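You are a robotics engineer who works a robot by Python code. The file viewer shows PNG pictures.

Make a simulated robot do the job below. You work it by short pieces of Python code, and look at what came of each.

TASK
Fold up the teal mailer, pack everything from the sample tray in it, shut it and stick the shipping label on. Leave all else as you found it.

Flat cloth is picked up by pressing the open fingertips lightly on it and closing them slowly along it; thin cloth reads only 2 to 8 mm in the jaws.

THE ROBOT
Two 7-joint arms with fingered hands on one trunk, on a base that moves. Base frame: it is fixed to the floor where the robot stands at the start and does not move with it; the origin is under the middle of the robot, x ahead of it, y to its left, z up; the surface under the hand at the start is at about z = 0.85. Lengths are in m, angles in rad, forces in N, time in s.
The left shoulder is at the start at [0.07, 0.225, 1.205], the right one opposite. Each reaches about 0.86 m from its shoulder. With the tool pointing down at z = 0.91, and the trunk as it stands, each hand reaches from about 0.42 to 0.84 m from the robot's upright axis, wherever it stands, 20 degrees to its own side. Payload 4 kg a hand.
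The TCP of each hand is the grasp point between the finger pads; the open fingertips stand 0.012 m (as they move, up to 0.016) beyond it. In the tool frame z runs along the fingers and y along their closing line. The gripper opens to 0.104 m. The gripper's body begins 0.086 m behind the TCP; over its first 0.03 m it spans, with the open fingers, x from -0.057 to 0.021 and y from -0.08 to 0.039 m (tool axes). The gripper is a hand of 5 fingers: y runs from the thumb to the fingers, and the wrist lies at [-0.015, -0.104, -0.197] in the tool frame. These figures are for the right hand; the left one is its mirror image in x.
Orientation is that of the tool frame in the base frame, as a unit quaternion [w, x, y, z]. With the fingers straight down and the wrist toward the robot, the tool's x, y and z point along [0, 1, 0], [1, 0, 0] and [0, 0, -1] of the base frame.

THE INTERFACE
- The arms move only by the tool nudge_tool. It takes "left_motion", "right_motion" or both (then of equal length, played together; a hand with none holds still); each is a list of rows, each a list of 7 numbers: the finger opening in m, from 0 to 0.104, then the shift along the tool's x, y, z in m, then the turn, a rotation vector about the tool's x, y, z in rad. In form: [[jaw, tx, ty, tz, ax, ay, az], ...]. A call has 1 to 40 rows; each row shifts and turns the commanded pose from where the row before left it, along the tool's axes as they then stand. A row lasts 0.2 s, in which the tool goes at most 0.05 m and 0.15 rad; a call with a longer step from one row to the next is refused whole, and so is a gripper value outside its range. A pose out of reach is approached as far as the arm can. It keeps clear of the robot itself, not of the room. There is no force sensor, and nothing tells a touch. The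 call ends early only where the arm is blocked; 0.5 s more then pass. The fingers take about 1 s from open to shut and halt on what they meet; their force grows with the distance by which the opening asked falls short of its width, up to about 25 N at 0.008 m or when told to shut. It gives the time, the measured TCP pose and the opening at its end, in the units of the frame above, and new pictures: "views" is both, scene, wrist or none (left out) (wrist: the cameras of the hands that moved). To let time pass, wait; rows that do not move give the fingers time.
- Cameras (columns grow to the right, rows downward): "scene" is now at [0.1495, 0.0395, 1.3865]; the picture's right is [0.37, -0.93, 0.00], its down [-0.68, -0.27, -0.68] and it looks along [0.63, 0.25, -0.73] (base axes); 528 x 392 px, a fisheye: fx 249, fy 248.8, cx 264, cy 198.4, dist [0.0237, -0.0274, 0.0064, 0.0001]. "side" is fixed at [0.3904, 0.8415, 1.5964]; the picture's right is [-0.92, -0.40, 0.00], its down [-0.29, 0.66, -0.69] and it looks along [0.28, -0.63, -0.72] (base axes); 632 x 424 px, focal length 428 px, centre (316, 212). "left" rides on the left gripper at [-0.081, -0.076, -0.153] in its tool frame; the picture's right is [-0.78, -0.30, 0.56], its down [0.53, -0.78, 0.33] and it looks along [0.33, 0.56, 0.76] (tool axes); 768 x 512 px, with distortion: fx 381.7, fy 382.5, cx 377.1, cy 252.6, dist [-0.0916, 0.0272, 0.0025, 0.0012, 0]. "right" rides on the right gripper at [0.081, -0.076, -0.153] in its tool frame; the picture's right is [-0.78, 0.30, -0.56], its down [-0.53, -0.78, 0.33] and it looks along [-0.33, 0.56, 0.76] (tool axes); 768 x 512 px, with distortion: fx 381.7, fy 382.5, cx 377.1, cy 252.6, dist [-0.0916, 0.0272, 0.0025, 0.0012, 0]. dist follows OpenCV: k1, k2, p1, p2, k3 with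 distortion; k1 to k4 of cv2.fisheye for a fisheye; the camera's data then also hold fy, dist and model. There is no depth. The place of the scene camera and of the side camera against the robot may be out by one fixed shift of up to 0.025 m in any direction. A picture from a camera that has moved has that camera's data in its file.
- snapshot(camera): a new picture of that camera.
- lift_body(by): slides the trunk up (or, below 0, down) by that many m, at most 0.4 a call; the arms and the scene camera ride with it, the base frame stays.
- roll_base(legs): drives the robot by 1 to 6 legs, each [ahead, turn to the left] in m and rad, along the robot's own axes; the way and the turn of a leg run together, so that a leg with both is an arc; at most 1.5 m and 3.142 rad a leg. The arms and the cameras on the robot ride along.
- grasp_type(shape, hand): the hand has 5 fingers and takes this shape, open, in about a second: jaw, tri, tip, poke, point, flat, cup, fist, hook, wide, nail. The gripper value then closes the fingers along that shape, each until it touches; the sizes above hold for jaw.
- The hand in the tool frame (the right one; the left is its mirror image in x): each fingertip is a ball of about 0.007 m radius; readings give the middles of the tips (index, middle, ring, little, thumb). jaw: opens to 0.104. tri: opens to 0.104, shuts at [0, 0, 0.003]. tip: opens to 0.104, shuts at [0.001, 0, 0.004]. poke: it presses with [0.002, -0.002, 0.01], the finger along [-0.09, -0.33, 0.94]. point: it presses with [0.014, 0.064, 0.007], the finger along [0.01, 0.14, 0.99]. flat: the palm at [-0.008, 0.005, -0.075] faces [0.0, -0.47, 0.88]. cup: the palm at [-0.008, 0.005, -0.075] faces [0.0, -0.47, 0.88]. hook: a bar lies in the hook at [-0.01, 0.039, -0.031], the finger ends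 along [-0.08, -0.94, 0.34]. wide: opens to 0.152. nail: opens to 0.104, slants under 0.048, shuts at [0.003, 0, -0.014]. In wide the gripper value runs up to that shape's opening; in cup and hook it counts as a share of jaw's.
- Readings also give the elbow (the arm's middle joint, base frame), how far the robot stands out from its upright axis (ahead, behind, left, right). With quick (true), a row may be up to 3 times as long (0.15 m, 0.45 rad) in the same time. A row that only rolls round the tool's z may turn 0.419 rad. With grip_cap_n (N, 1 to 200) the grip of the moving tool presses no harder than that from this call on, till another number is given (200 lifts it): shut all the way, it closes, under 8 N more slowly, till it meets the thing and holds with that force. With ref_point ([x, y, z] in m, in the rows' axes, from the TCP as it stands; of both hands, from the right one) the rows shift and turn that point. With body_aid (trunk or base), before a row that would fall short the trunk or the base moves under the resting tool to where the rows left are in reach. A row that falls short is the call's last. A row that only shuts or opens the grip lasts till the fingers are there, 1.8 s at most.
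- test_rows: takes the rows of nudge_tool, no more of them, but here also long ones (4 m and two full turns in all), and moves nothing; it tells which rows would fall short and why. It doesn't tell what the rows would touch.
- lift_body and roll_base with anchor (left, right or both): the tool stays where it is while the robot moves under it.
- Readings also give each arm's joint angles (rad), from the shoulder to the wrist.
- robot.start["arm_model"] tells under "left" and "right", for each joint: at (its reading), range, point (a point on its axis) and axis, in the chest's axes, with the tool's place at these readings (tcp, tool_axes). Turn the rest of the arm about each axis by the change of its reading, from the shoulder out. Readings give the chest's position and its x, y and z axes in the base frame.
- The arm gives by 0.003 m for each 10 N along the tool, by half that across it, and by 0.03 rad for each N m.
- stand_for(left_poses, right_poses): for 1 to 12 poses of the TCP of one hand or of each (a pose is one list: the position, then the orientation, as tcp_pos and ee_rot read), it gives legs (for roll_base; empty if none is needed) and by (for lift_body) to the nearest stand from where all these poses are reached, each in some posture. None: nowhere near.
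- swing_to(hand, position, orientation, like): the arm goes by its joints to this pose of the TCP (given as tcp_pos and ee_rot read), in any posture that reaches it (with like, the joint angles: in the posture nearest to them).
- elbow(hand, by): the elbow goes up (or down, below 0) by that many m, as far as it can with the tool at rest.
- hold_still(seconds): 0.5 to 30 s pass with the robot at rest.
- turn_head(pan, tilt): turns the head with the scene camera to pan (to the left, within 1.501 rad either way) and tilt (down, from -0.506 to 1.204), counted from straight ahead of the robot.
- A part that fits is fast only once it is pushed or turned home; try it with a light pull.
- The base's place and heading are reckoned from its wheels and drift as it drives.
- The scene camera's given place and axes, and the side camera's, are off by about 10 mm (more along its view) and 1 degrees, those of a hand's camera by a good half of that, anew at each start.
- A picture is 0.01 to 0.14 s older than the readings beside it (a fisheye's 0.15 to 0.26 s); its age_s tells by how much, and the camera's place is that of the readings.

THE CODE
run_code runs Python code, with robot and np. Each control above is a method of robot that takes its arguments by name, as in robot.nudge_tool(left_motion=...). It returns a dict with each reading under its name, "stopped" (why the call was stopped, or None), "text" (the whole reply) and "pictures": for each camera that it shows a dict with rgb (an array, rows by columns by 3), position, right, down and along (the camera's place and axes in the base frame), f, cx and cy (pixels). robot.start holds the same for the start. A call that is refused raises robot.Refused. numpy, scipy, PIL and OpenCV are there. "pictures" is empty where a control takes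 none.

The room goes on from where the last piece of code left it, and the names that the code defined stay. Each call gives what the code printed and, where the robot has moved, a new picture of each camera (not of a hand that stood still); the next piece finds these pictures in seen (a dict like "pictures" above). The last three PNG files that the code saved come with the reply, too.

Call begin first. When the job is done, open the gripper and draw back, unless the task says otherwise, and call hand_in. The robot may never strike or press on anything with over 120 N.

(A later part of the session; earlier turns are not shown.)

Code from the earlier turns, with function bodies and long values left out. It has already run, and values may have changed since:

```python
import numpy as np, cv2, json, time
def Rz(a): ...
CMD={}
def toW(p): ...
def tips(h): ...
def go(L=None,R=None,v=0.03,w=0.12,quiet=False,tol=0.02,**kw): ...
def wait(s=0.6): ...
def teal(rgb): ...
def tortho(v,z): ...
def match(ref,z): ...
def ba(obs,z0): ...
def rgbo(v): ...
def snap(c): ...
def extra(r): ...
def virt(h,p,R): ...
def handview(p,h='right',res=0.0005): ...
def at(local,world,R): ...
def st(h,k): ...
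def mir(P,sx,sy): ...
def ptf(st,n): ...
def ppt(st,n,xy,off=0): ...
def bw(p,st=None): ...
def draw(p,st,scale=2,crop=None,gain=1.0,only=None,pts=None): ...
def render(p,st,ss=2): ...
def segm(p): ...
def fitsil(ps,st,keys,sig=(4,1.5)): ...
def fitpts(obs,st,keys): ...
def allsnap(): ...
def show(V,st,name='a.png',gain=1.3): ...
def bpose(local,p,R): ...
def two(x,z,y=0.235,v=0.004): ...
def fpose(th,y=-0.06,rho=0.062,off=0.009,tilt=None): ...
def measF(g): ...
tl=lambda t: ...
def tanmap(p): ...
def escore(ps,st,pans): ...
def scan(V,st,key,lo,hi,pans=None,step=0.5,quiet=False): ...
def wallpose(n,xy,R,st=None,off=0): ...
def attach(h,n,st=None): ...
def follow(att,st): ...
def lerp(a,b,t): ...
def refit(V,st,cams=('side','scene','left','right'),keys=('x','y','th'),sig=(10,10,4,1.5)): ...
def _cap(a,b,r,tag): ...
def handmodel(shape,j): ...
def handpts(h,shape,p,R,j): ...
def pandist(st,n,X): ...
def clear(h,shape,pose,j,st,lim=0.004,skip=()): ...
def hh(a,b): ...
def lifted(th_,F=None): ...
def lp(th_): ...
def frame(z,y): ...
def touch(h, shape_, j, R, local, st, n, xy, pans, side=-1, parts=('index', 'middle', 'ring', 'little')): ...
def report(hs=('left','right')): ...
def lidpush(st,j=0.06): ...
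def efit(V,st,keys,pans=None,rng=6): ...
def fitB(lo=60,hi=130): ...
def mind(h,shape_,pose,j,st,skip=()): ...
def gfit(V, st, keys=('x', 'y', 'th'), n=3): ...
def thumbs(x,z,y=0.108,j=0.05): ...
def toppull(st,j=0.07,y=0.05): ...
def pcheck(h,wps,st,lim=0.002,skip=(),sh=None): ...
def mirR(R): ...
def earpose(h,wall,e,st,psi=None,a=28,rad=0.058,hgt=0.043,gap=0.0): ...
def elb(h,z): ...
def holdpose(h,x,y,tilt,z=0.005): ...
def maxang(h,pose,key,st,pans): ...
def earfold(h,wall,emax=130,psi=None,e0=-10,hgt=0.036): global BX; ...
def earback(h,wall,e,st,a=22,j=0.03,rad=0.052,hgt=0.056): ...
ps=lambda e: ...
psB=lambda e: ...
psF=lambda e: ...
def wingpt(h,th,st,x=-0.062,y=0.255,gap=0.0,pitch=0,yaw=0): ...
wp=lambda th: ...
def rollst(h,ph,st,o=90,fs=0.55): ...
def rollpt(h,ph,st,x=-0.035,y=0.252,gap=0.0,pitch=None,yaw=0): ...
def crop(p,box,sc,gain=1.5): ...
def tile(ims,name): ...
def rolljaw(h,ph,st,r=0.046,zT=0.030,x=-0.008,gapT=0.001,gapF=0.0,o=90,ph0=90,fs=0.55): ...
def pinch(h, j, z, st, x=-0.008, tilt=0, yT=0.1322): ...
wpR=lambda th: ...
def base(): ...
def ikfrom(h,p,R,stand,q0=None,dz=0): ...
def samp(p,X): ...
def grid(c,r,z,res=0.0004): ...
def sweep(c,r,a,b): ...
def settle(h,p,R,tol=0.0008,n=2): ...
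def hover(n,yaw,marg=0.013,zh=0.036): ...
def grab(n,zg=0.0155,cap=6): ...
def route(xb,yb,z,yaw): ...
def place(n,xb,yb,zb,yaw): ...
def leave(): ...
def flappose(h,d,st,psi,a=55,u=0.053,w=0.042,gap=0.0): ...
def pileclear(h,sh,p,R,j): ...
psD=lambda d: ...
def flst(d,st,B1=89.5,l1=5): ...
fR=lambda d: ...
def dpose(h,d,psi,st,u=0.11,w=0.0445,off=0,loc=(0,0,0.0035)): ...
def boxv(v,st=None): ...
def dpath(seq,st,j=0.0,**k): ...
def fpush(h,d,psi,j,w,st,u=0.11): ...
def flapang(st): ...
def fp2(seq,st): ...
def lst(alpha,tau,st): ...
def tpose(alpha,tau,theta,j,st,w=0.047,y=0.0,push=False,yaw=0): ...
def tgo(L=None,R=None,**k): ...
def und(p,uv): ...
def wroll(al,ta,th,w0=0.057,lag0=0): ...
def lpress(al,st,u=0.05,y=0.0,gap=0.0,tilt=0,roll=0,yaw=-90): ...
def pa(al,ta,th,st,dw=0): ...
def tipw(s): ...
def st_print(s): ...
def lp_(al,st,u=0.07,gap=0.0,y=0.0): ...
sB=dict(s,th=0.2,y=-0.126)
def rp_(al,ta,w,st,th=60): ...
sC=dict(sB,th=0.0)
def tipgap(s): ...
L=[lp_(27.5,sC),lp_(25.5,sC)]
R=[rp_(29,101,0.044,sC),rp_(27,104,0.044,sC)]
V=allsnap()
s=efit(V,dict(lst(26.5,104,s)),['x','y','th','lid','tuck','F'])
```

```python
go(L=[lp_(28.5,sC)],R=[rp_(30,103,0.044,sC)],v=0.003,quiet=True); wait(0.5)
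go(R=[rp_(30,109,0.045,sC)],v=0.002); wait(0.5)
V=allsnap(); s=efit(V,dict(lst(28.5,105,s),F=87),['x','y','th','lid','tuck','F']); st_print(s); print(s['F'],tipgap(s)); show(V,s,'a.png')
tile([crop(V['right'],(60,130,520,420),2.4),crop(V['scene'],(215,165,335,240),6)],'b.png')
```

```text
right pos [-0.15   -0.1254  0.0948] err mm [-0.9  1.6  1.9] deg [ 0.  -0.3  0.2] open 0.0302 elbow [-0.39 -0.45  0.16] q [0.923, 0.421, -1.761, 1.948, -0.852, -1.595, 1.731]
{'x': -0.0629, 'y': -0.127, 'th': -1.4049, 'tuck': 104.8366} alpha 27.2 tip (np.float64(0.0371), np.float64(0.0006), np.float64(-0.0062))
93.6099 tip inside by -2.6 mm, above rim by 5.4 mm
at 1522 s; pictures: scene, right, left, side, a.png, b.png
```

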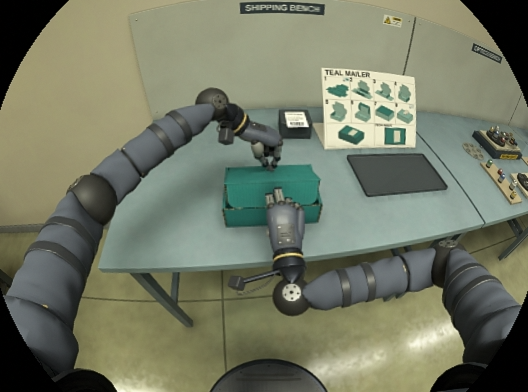

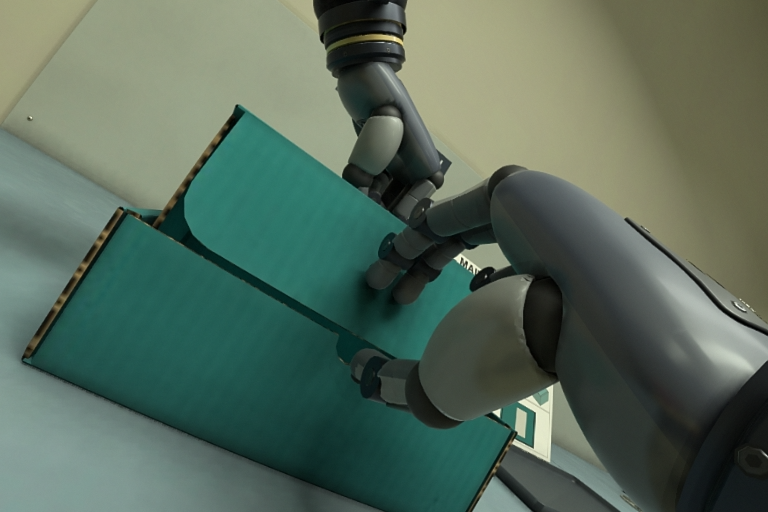

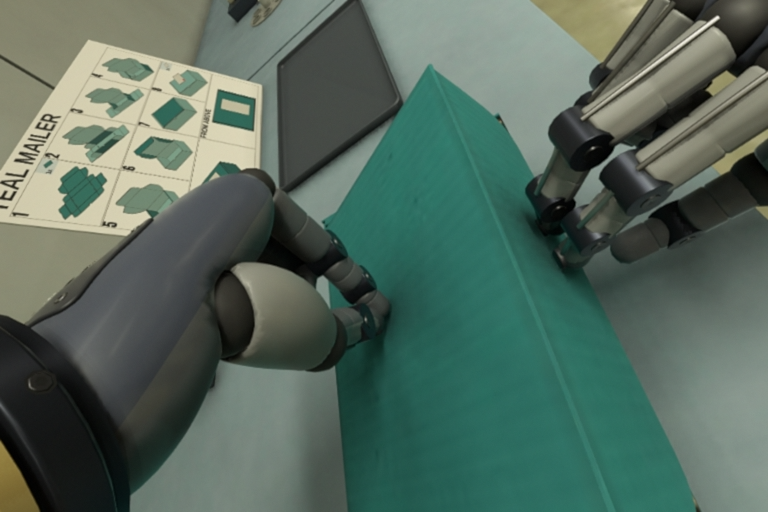

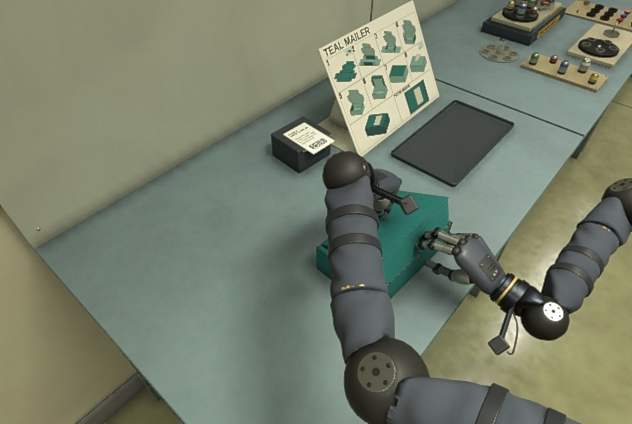

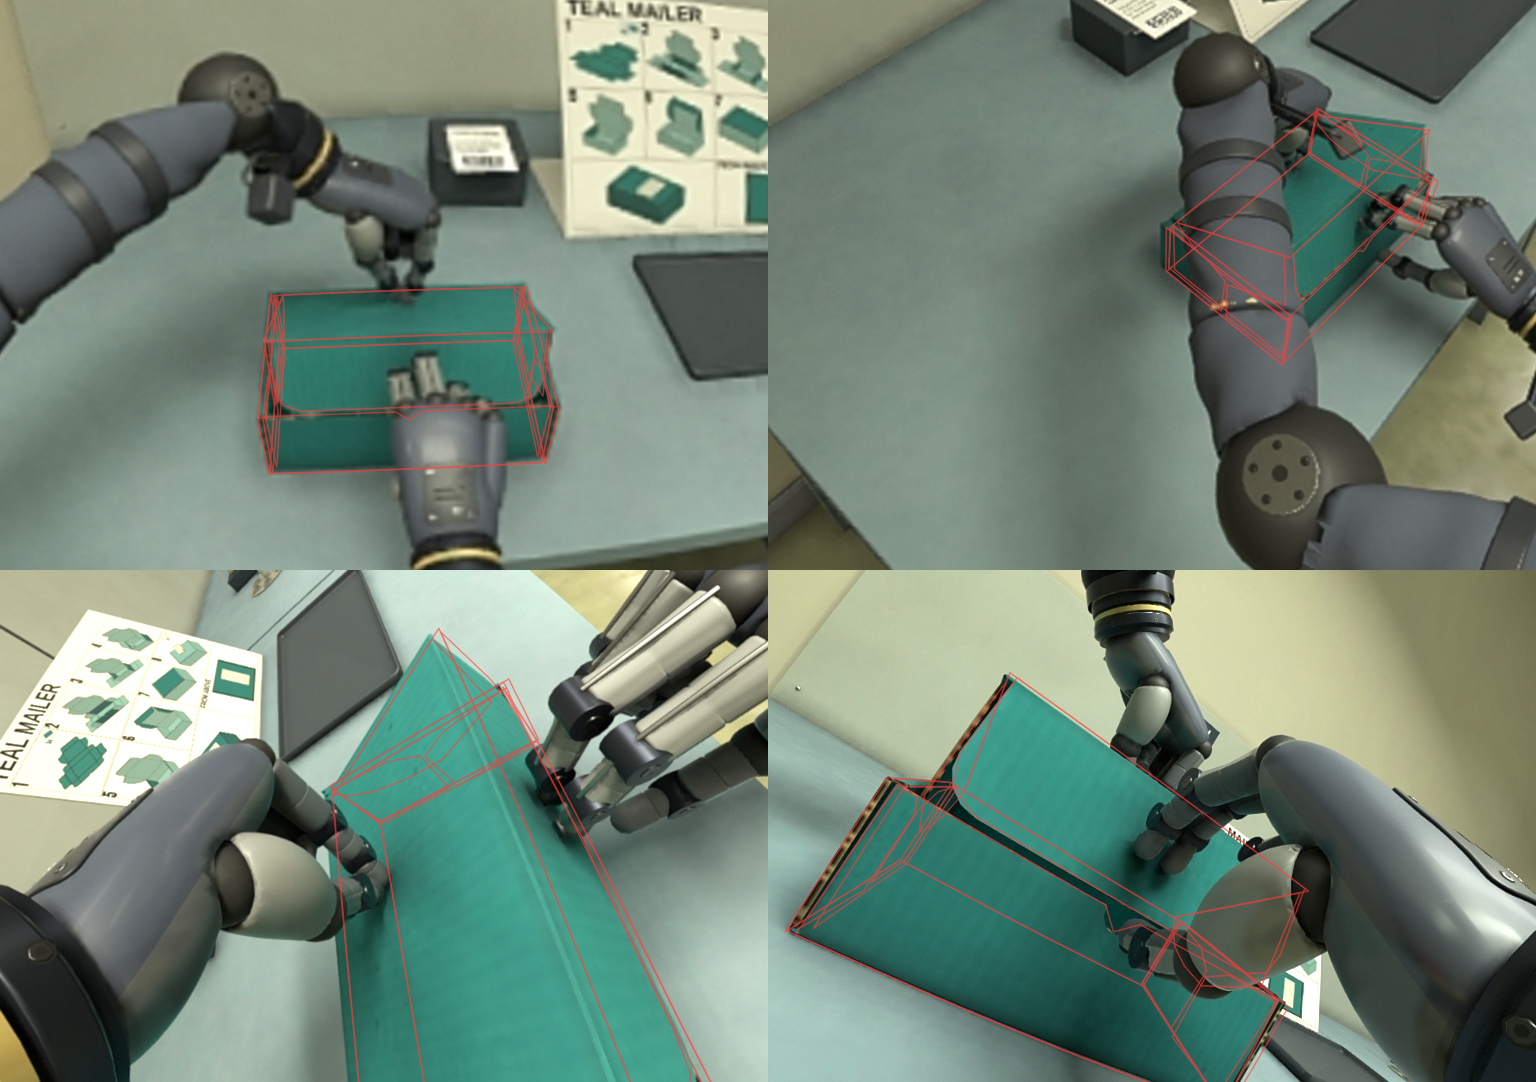

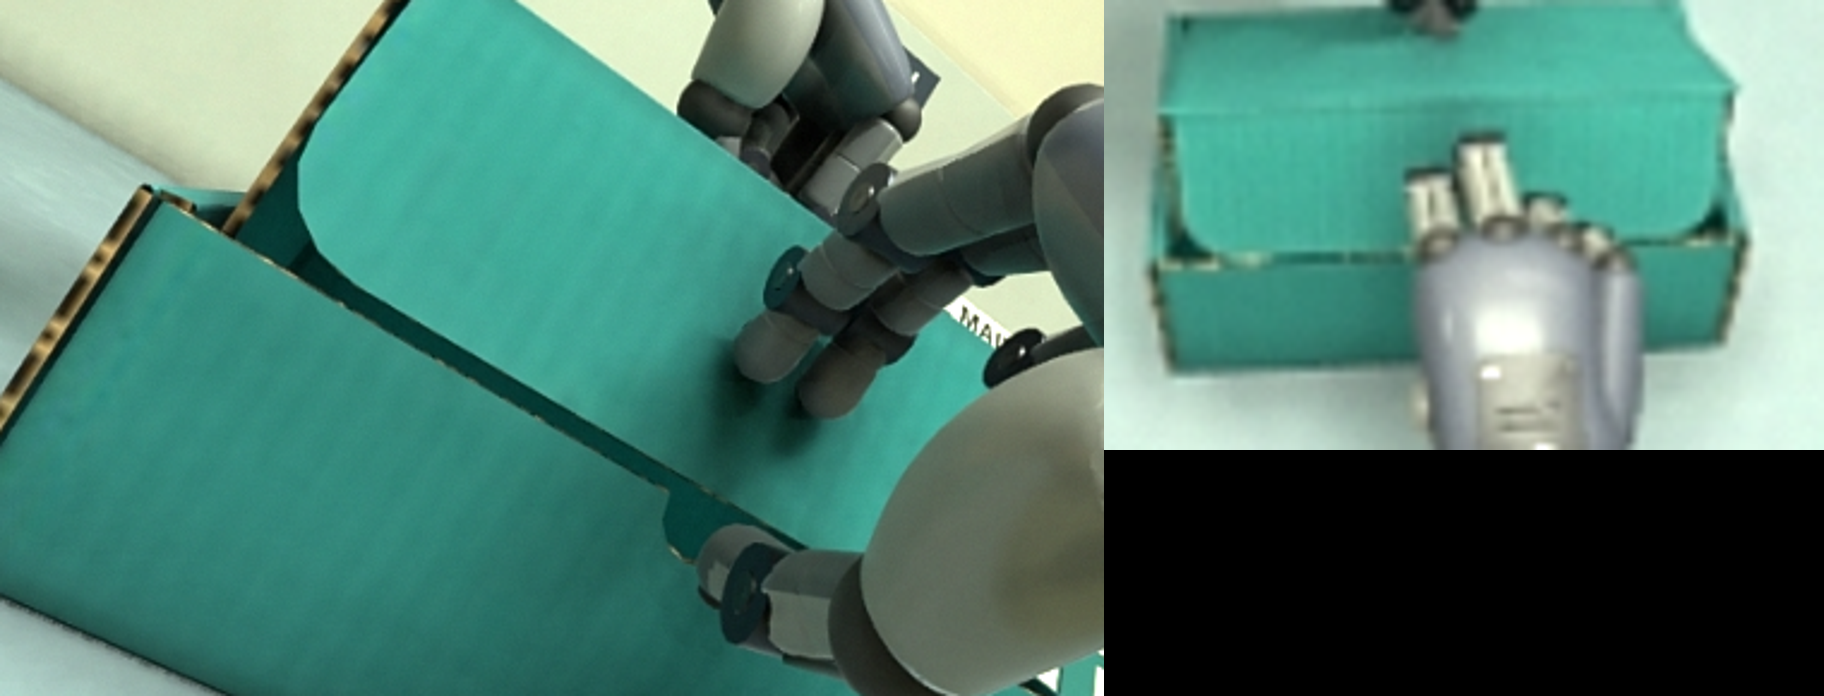

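```python
for x0 in (-0.0625,-0.060,-0.0575):
    s_=efit(V,dict(lst(28,100,s),x=x0,F=88,th=-0.3,y=-0.126),['x','y','th','lid','tuck','F']); st_print(s_); print('   F',s_['F'],tipgap(s_))
s=gfit(V,dict(lst(28,100,s),x=-0.059,F=88,th=-0.3,y=-0.126),keys=('x','y','th')); st_print(s)
show(V,s_,'a.png')
Rl,tl_=ptf(s_,'lid'); print(np.round((tips('left')[[0,4]]-tl_)@Rl,4))
```

```text
{'x': -0.0632, 'y': -0.1276, 'th': -1.8109, 'tuck': 104.6169} alpha 27.1 tip (np.float64(0.0368), np.float64(0.0007), np.float64(-0.0058))
   F 93.4797 tip inside by -2.7 mm, above rim by 5.2 mm
{'x': -0.058, 'y': -0.1243, 'th': 0.806, 'tuck': 102.3962} alpha 27.0 tip (np.float64(0.0379), np.float64(0.0008), np.float64(-0.0093))
   F 88.4997 tip inside by 1.1 mm, above rim by 5.2 mm
{'x': -0.0572, 'y': -0.1256, 'th': -0.4587, 'tuck': 99.6157} alpha 26.7 tip (np.float64(0.0379), np.float64(0.0004), np.float64(-0.0083))
   F 88.0177 tip inside by -1.4 mm, above rim by 5.5 mm
{'x': -0.0554, 'y': -0.1285, 'th': -0.7774, 'tuck': 100.0} alpha 28.0 tip (np.float64(0.0419), np.float64(0.0028), np.float64(-0.01))
[[ 0.2267 -0.0044 -0.0077]
 [ 0.2226  0.0031 -0.0105]]
at 1522 s; pictures: a.png
```

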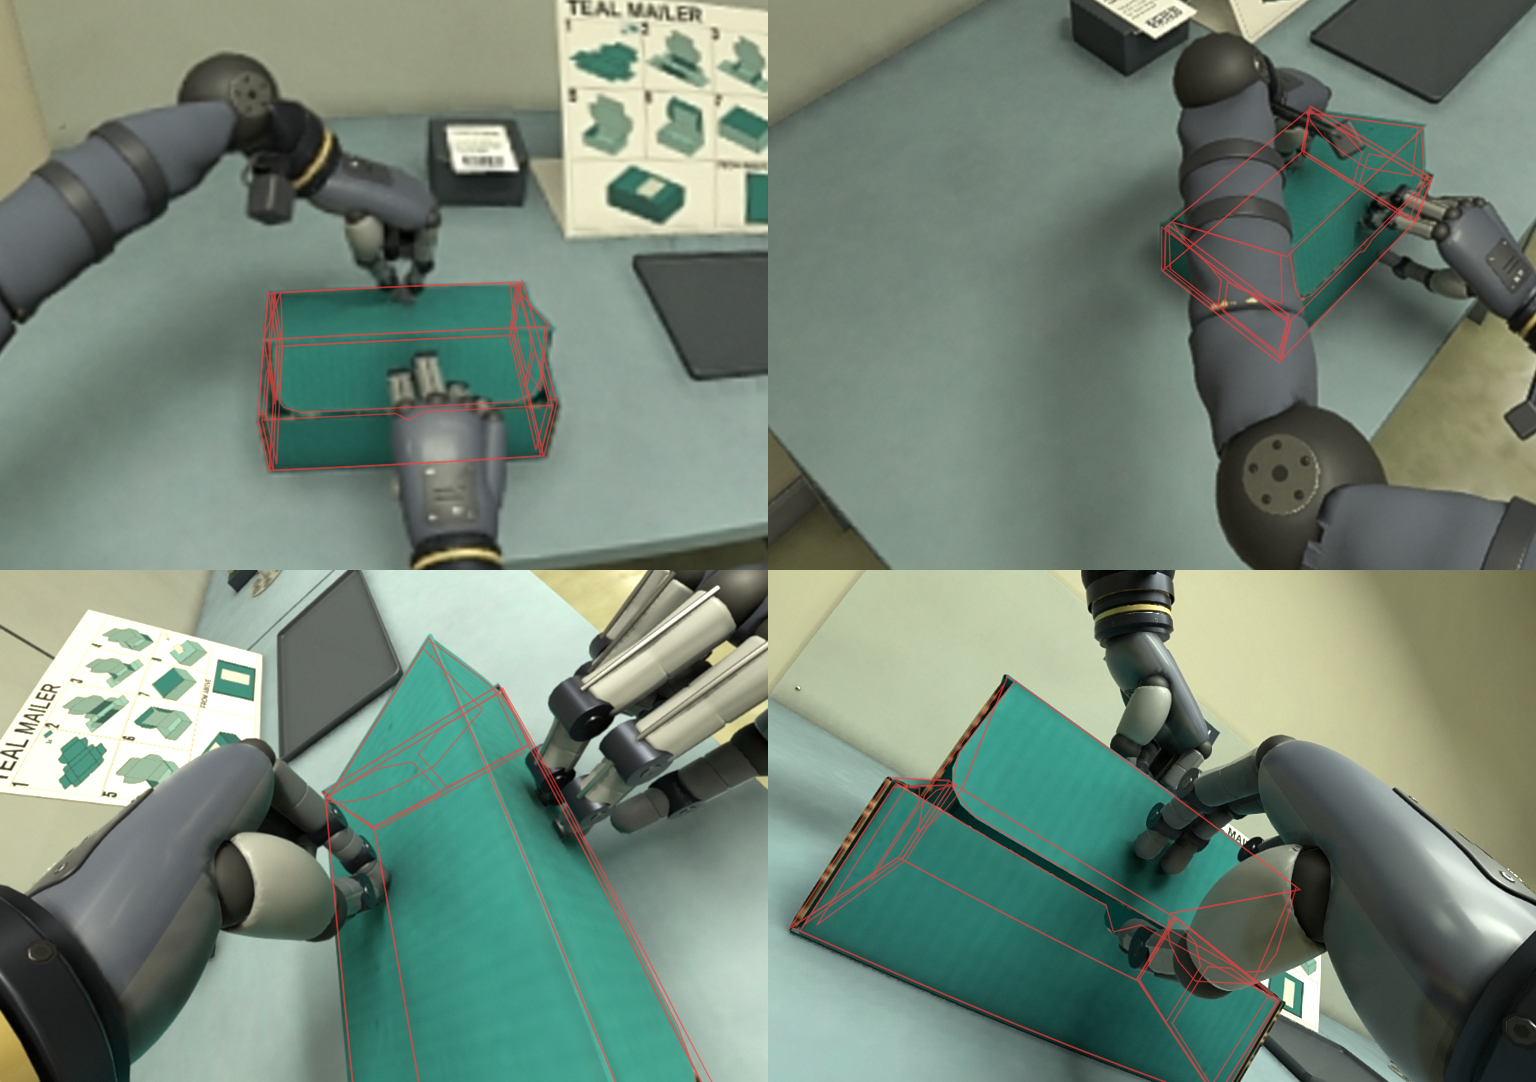

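```python
s=dict(s_)
def rel(h,d): 
    p,R,j=CMD[h]; return (p+boxv(d,s),R,j)
go(L=[rel('left',[-0.003,0,0.0013])],R=[rel('right',[0.0035,0,0.001])],v=0.0015); wait(0.5)
def lookfit(s,al=None,ta=None):
    V=allsnap(); best=None
    out=[]
    for dx in (-0.002,0,0.002):
        s_=efit(V,dict(s,x=s['x']+dx,F=88,th=-0.3,y=-0.126,**({} if al is None else dict(lid=180-al-s['B'],tuck=ta))),['x','y','th','lid','tuck','F']); st_print(s_); print('   F',s_['F'],tipgap(s_)); out.append(s_)
    s_=dict(out[0]); 
    for k in ['x','y','th','lid','tuck','F']: s_[k]=float(np.median([o[k] for o in out]))
    show(V,s_,'a.png'); tile([crop(V['right'],(60,130,520,420),2.4),crop(V['scene'],(215,165,335,240),6)],'b.png')
    return V,s_
V,s=lookfit(s,27,104)
```

```text
left pos [-0.0453 -0.1259  0.1226] err mm [ 0.9 -0.2  1.5] deg [-0.2 -0.1  0.1] open 0.0001 elbow [-0.27  0.2   0.27] q [1.292, 0.319, -1.18, 1.107, -1.466, 1.14, 2.407]
right pos [-0.1473 -0.1254  0.0947] err mm [-1.7  1.6  0.8] deg [-0.  -0.1  0.2] open 0.0314 elbow [-0.39 -0.45  0.17] q [0.927, 0.421, -1.758, 1.944, -0.846, -1.587, 1.731]
{'x': -0.0596, 'y': -0.1265, 'th': -0.9097, 'tuck': 103.6571} alpha 25.4 tip (np.float64(0.0324), np.float64(-0.0001), np.float64(-0.0061))
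   F 92.7428 tip inside by -2.9 mm, above rim by 0.8 mm
{'x': -0.0561, 'y': -0.1257, 'th': -0.7082, 'tuck': 100.7434} alpha 25.2 tip (np.float64(0.0329), np.float64(-0.0007), np.float64(-0.0078))
   F 90.0997 tip inside by -2.9 mm, above rim by 0.8 mm
{'x': -0.0576, 'y': -0.1261, 'th': -0.7378, 'tuck': 101.9419} alpha 25.3 tip (np.float64(0.0327), np.float64(-0.0003), np.float64(-0.007))
   F 91.2437 tip inside by -3.0 mm, above rim by 0.8 mm
at 1523 s; pictures: scene, side, a.png, b.png
```

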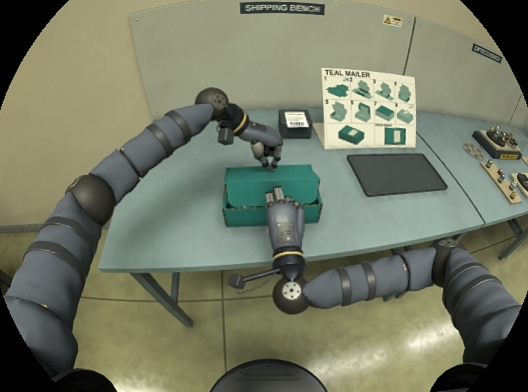

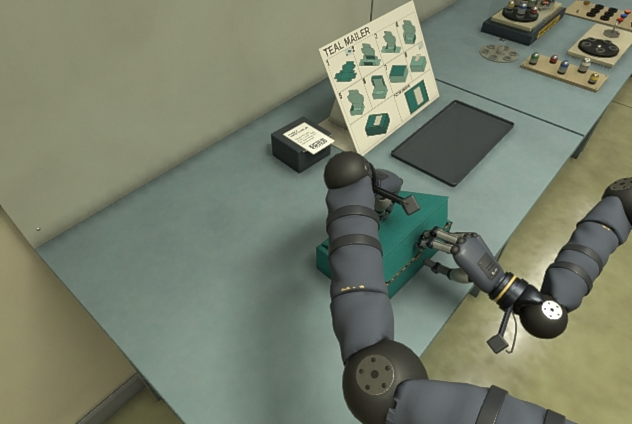

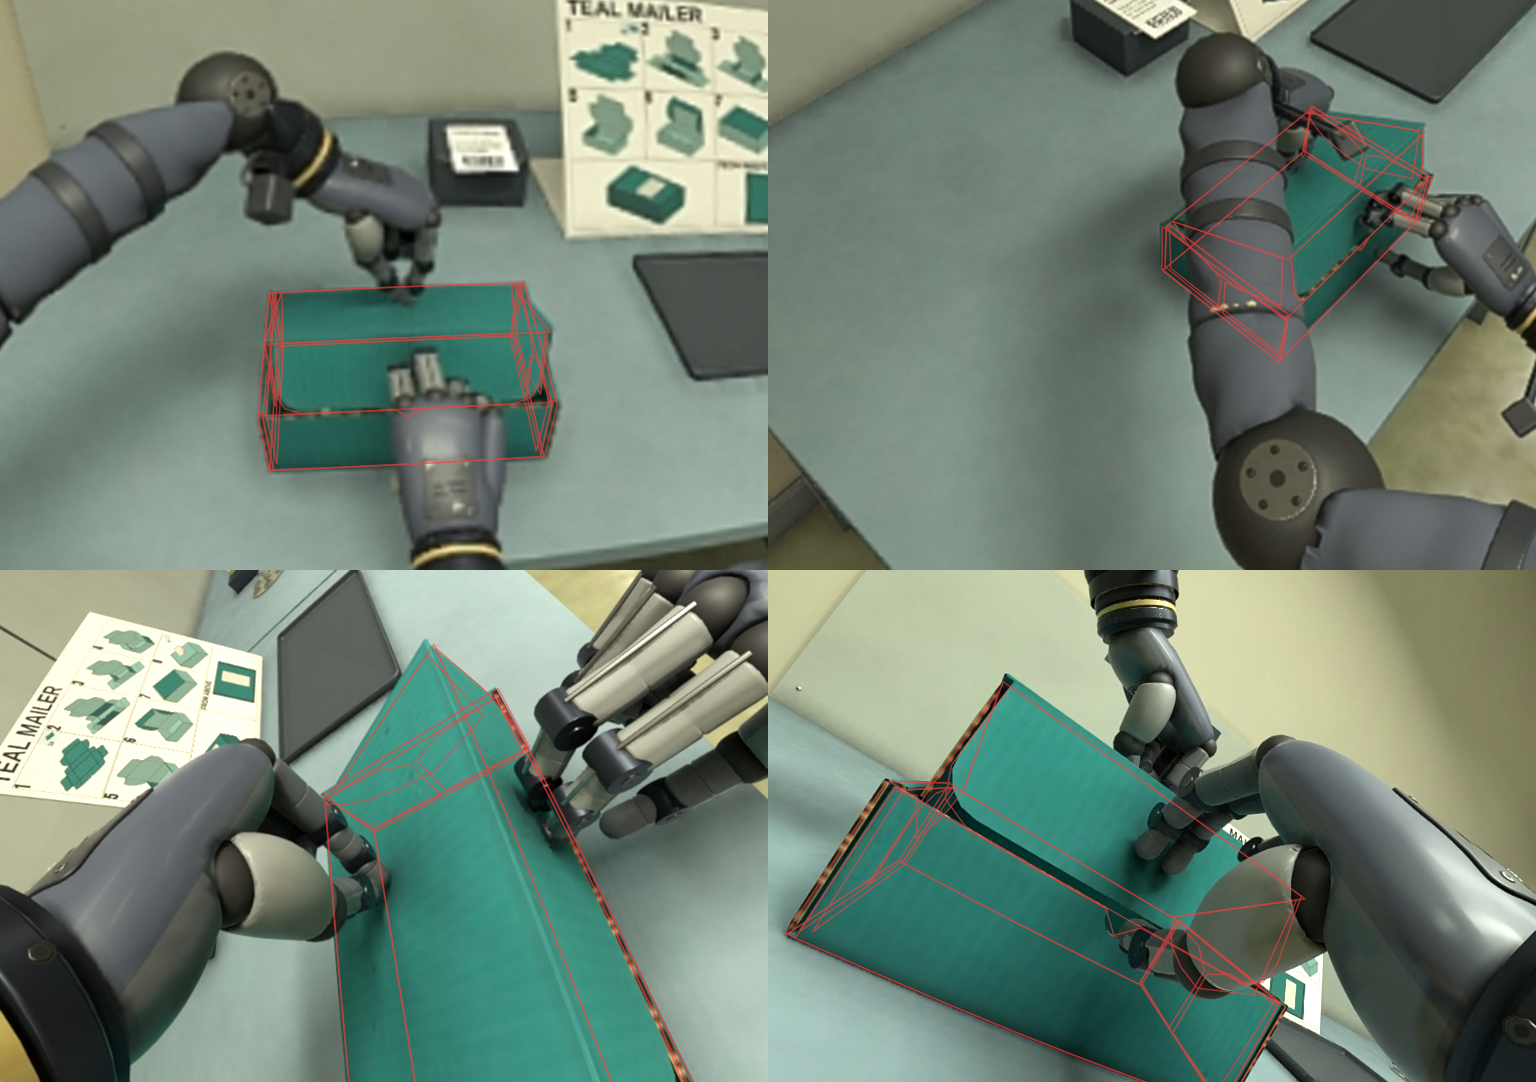

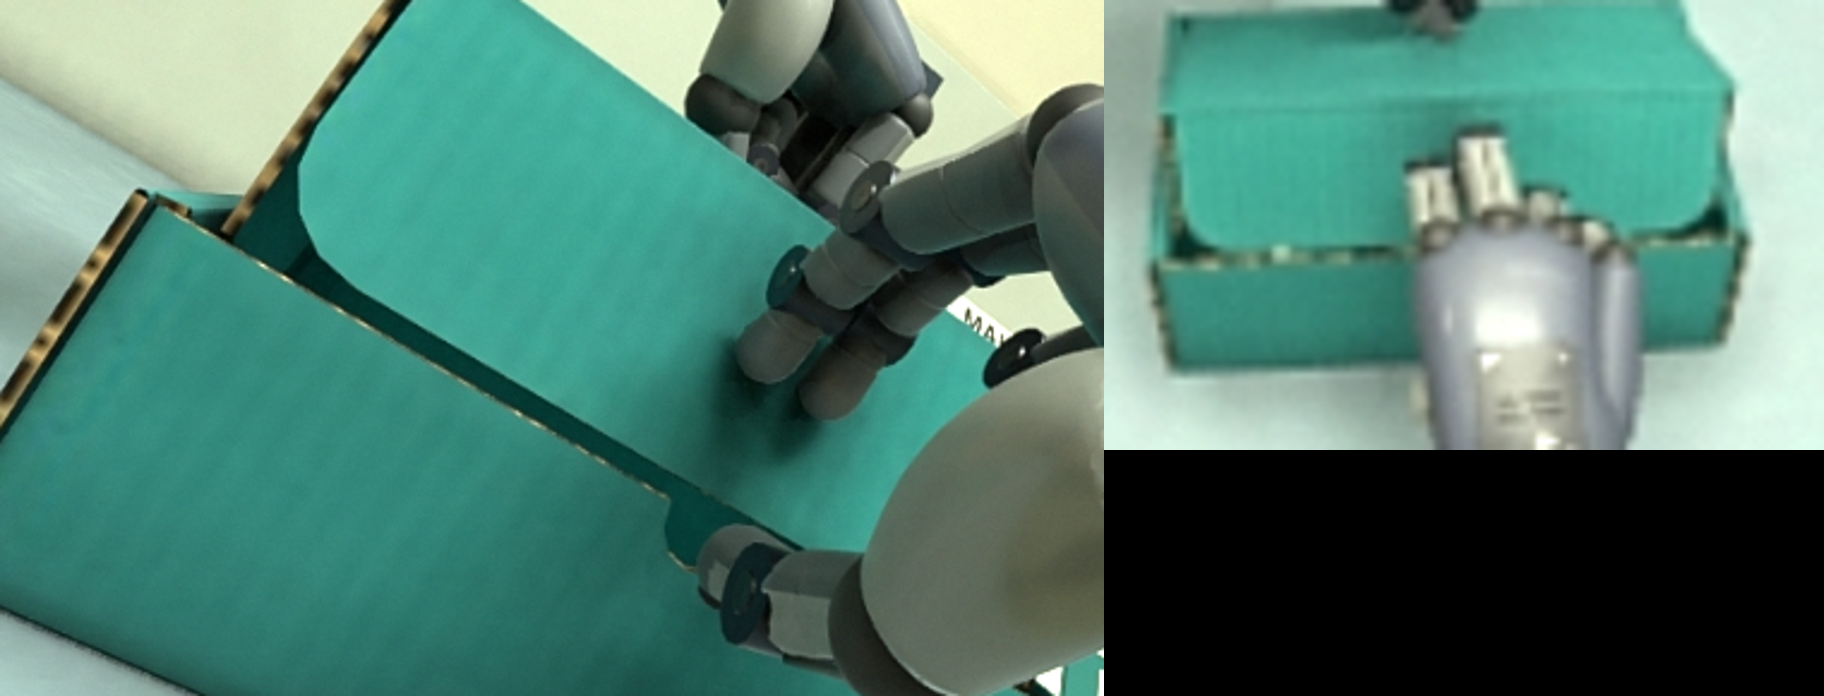

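```python
pl=V['left']; print(pl.keys())
print('cam W',np.round(toW(np.array(pl['position'])) if pl['position'][2]>0.8 else pl['position'],4))
print('rim',np.round(ppt(s,'F',(-0.1518,0.07),0),4))
tile([crop(pl,(470,100,560,200),8,1.8),crop(pl,(600,380,720,512),6,1.8)],'b.png')
```

```text
dict_keys(['position', 'right', 'down', 'along', 'f', 'cx', 'cy', 'fy', 'dist', 'model', 'age_s', 'rgb', 'name', 'tool', 'raw', 'tan'])
cam W [-0.1361 -0.0408  0.2691]
rim [-0.1339 -0.0551  0.076 ]
at 1523 s; pictures: b.png
```

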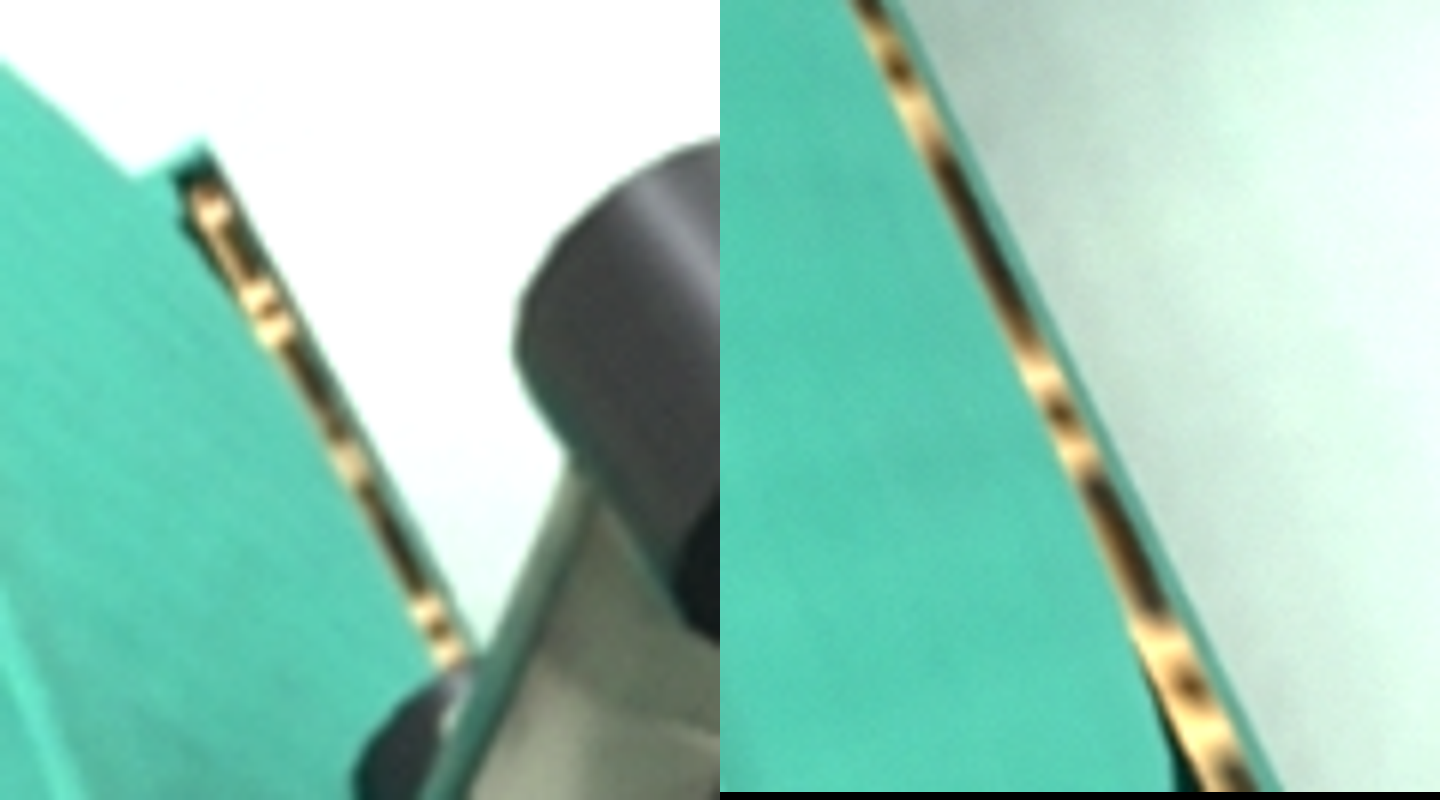

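```python
go(L=[rel('left',[-0.0015,0,0.0006])],R=[rel('right',[0.002,0,0.0])],v=0.0015); wait(0.5)
def rimview():
    V=allsnap(); pl=V['left']
    tile([crop(pl,(460,90,560,200),6,1.8),crop(pl,(590,380,720,512),5,1.8),crop(V['right'],(60,130,460,420),1.6)],'b.png'); return V
V=rimview()
```

```text
left pos [-0.0463 -0.1244  0.1224] err mm [1.4 1.3 0.7] deg [-0.1 -0.2  0.1] open 0.0001 elbow [-0.27  0.21  0.28] q [1.292, 0.325, -1.182, 1.119, -1.468, 1.138, 2.416]
right pos [-0.1456 -0.1255  0.0935] err mm [-2.   1.5 -0.4] deg [-0.  -0.2  0.1] open 0.031 elbow [-0.39 -0.44  0.16] q [0.927, 0.419, -1.754, 1.939, -0.845, -1.583, 1.733]
at 1524 s; pictures: scene, side, b.png
```

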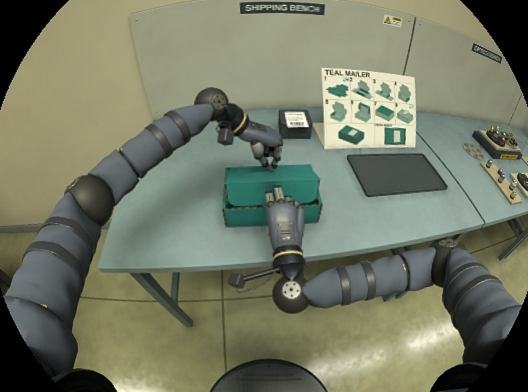

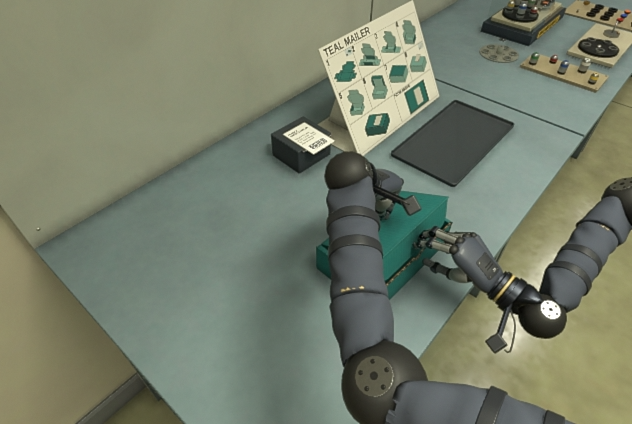

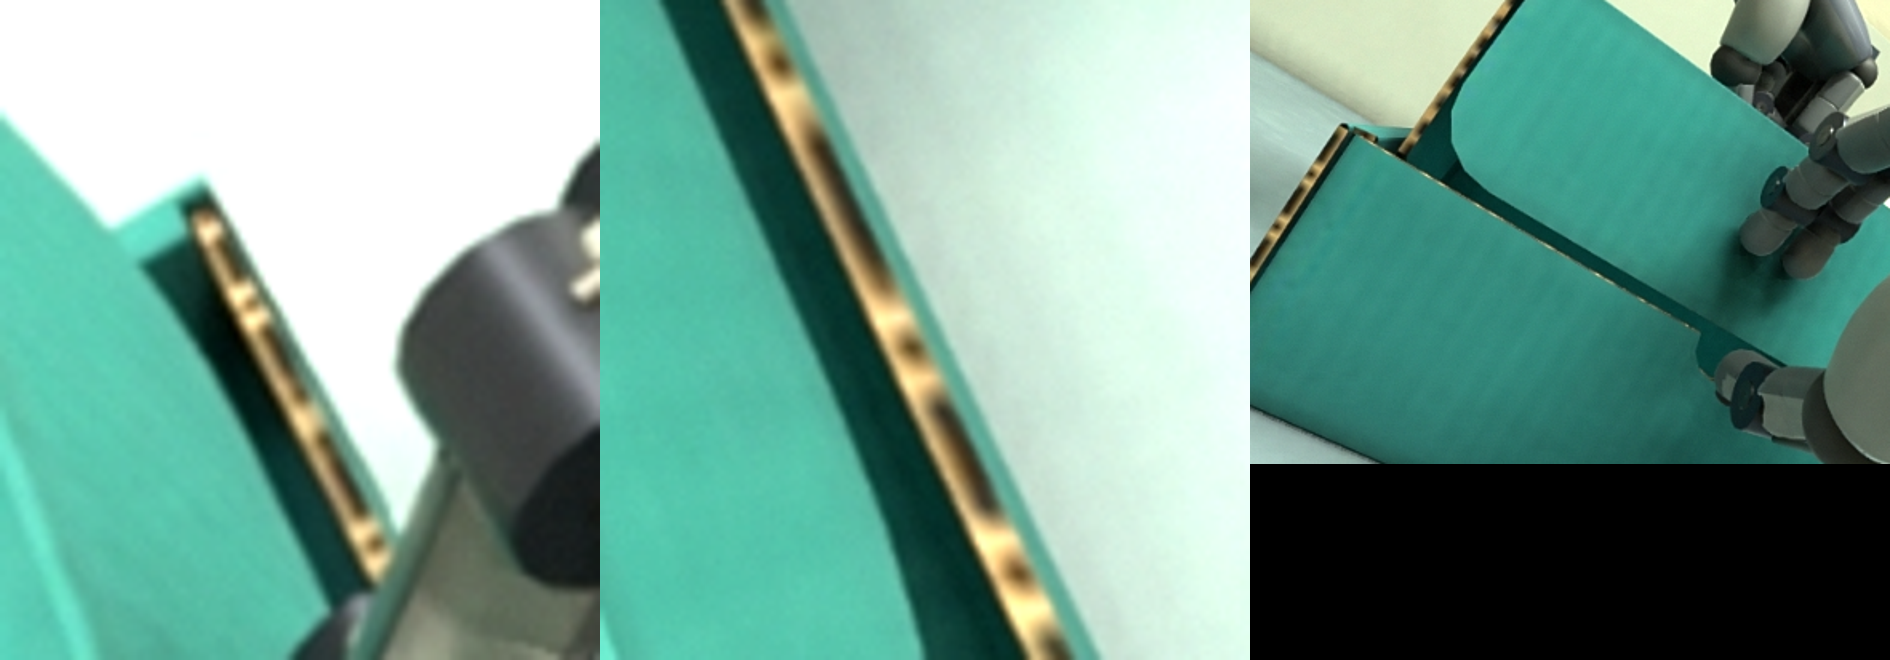

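```python
go(L=[rel('left',[-0.0024,0,-0.0040])],R=[rel('right',[-0.002,0,-0.007])],v=0.002); wait(0.5)
V=rimview()
```

```text
left pos [-0.047  -0.1253  0.119 ] err mm [3.1 0.4 1.3] deg [-0.3 -0.2  0.1] open 0.0001 elbow [-0.28  0.2   0.27] q [1.283, 0.328, -1.183, 1.127, -1.471, 1.131, 2.417]
right pos [-0.1467 -0.1249  0.0882] err mm [-1.1  2.2  1.3] deg [-0.1 -0.1  0. ] open 0.0309 elbow [-0.39 -0.44  0.16] q [0.915, 0.417, -1.759, 1.925, -0.857, -1.581, 1.744]
at 1526 s; pictures: scene, right, left, side, b.png
```

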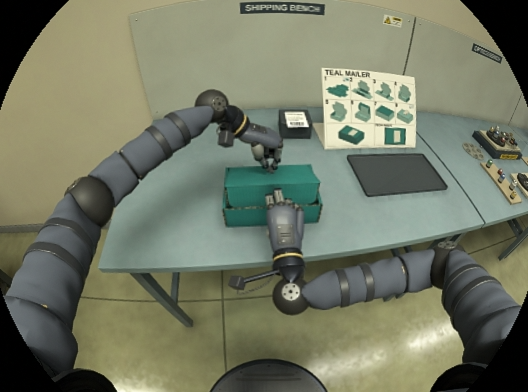

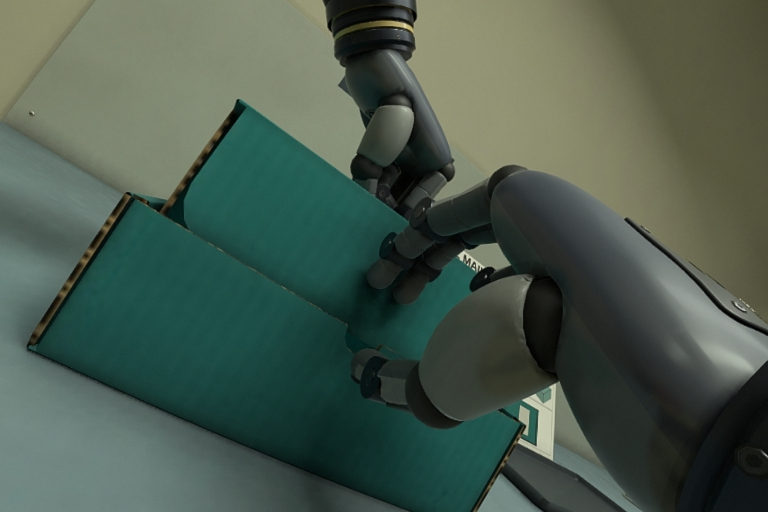

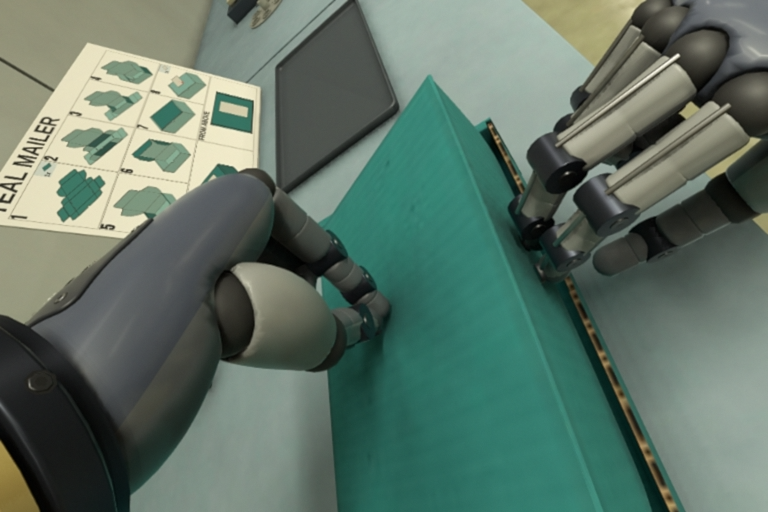

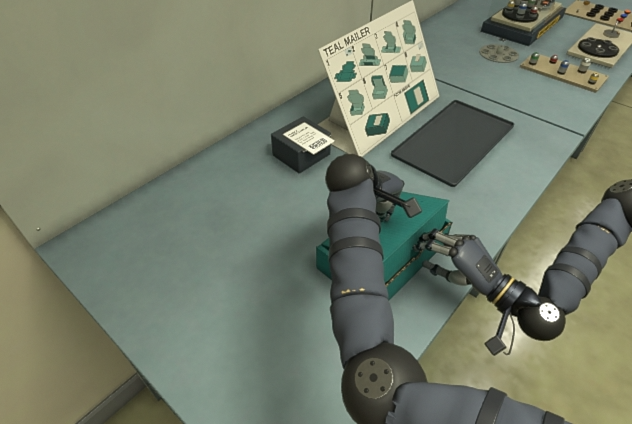

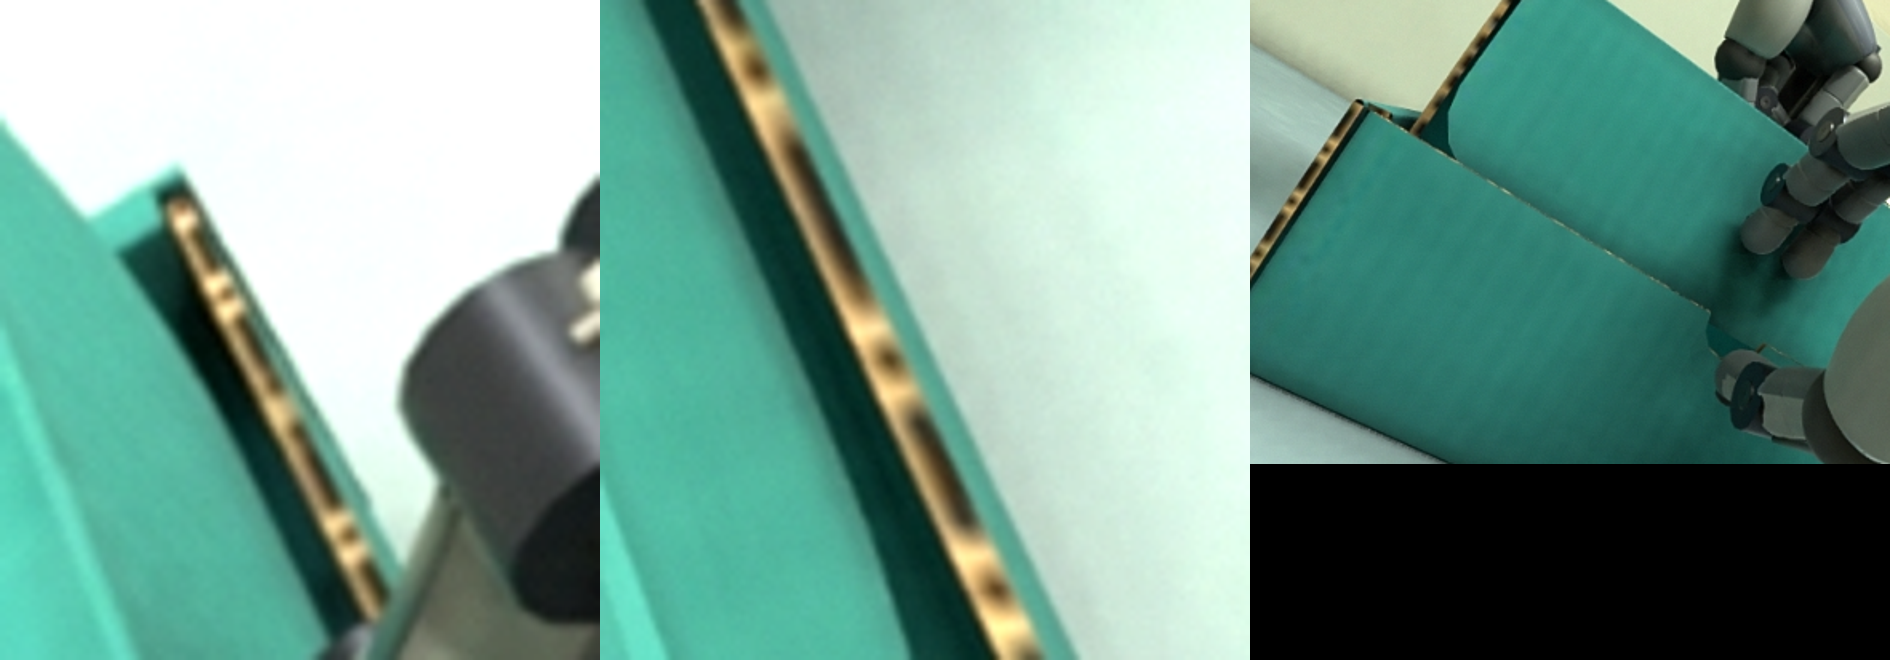

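```python
go(L=[rel('left',[-0.0012,0,-0.0025]),rel('left',[-0.003,0,-0.0075])],R=[rel('right',[-0.002,0,-0.0045]),rel('right',[-0.007,0,-0.010])],v=0.002); wait(0.5)
V=rimview()
```

```text
left pos [-0.051  -0.1246  0.1114] err mm [2.1 1.  1.2] deg [-0.3  0.   0.1] open 0.0001 elbow [-0.27  0.2   0.27] q [1.269, 0.332, -1.189, 1.14, -1.477, 1.121, 2.421]
right pos [-0.1534 -0.1267  0.0777] err mm [-0.8  0.3  0.8] deg [-0.  -0.2  0.1] open 0.0319 elbow [-0.39 -0.44  0.16] q [0.89, 0.415, -1.77, 1.915, -0.885, -1.588, 1.756]
at 1528 s; pictures: scene, right, left, side, b.png
```

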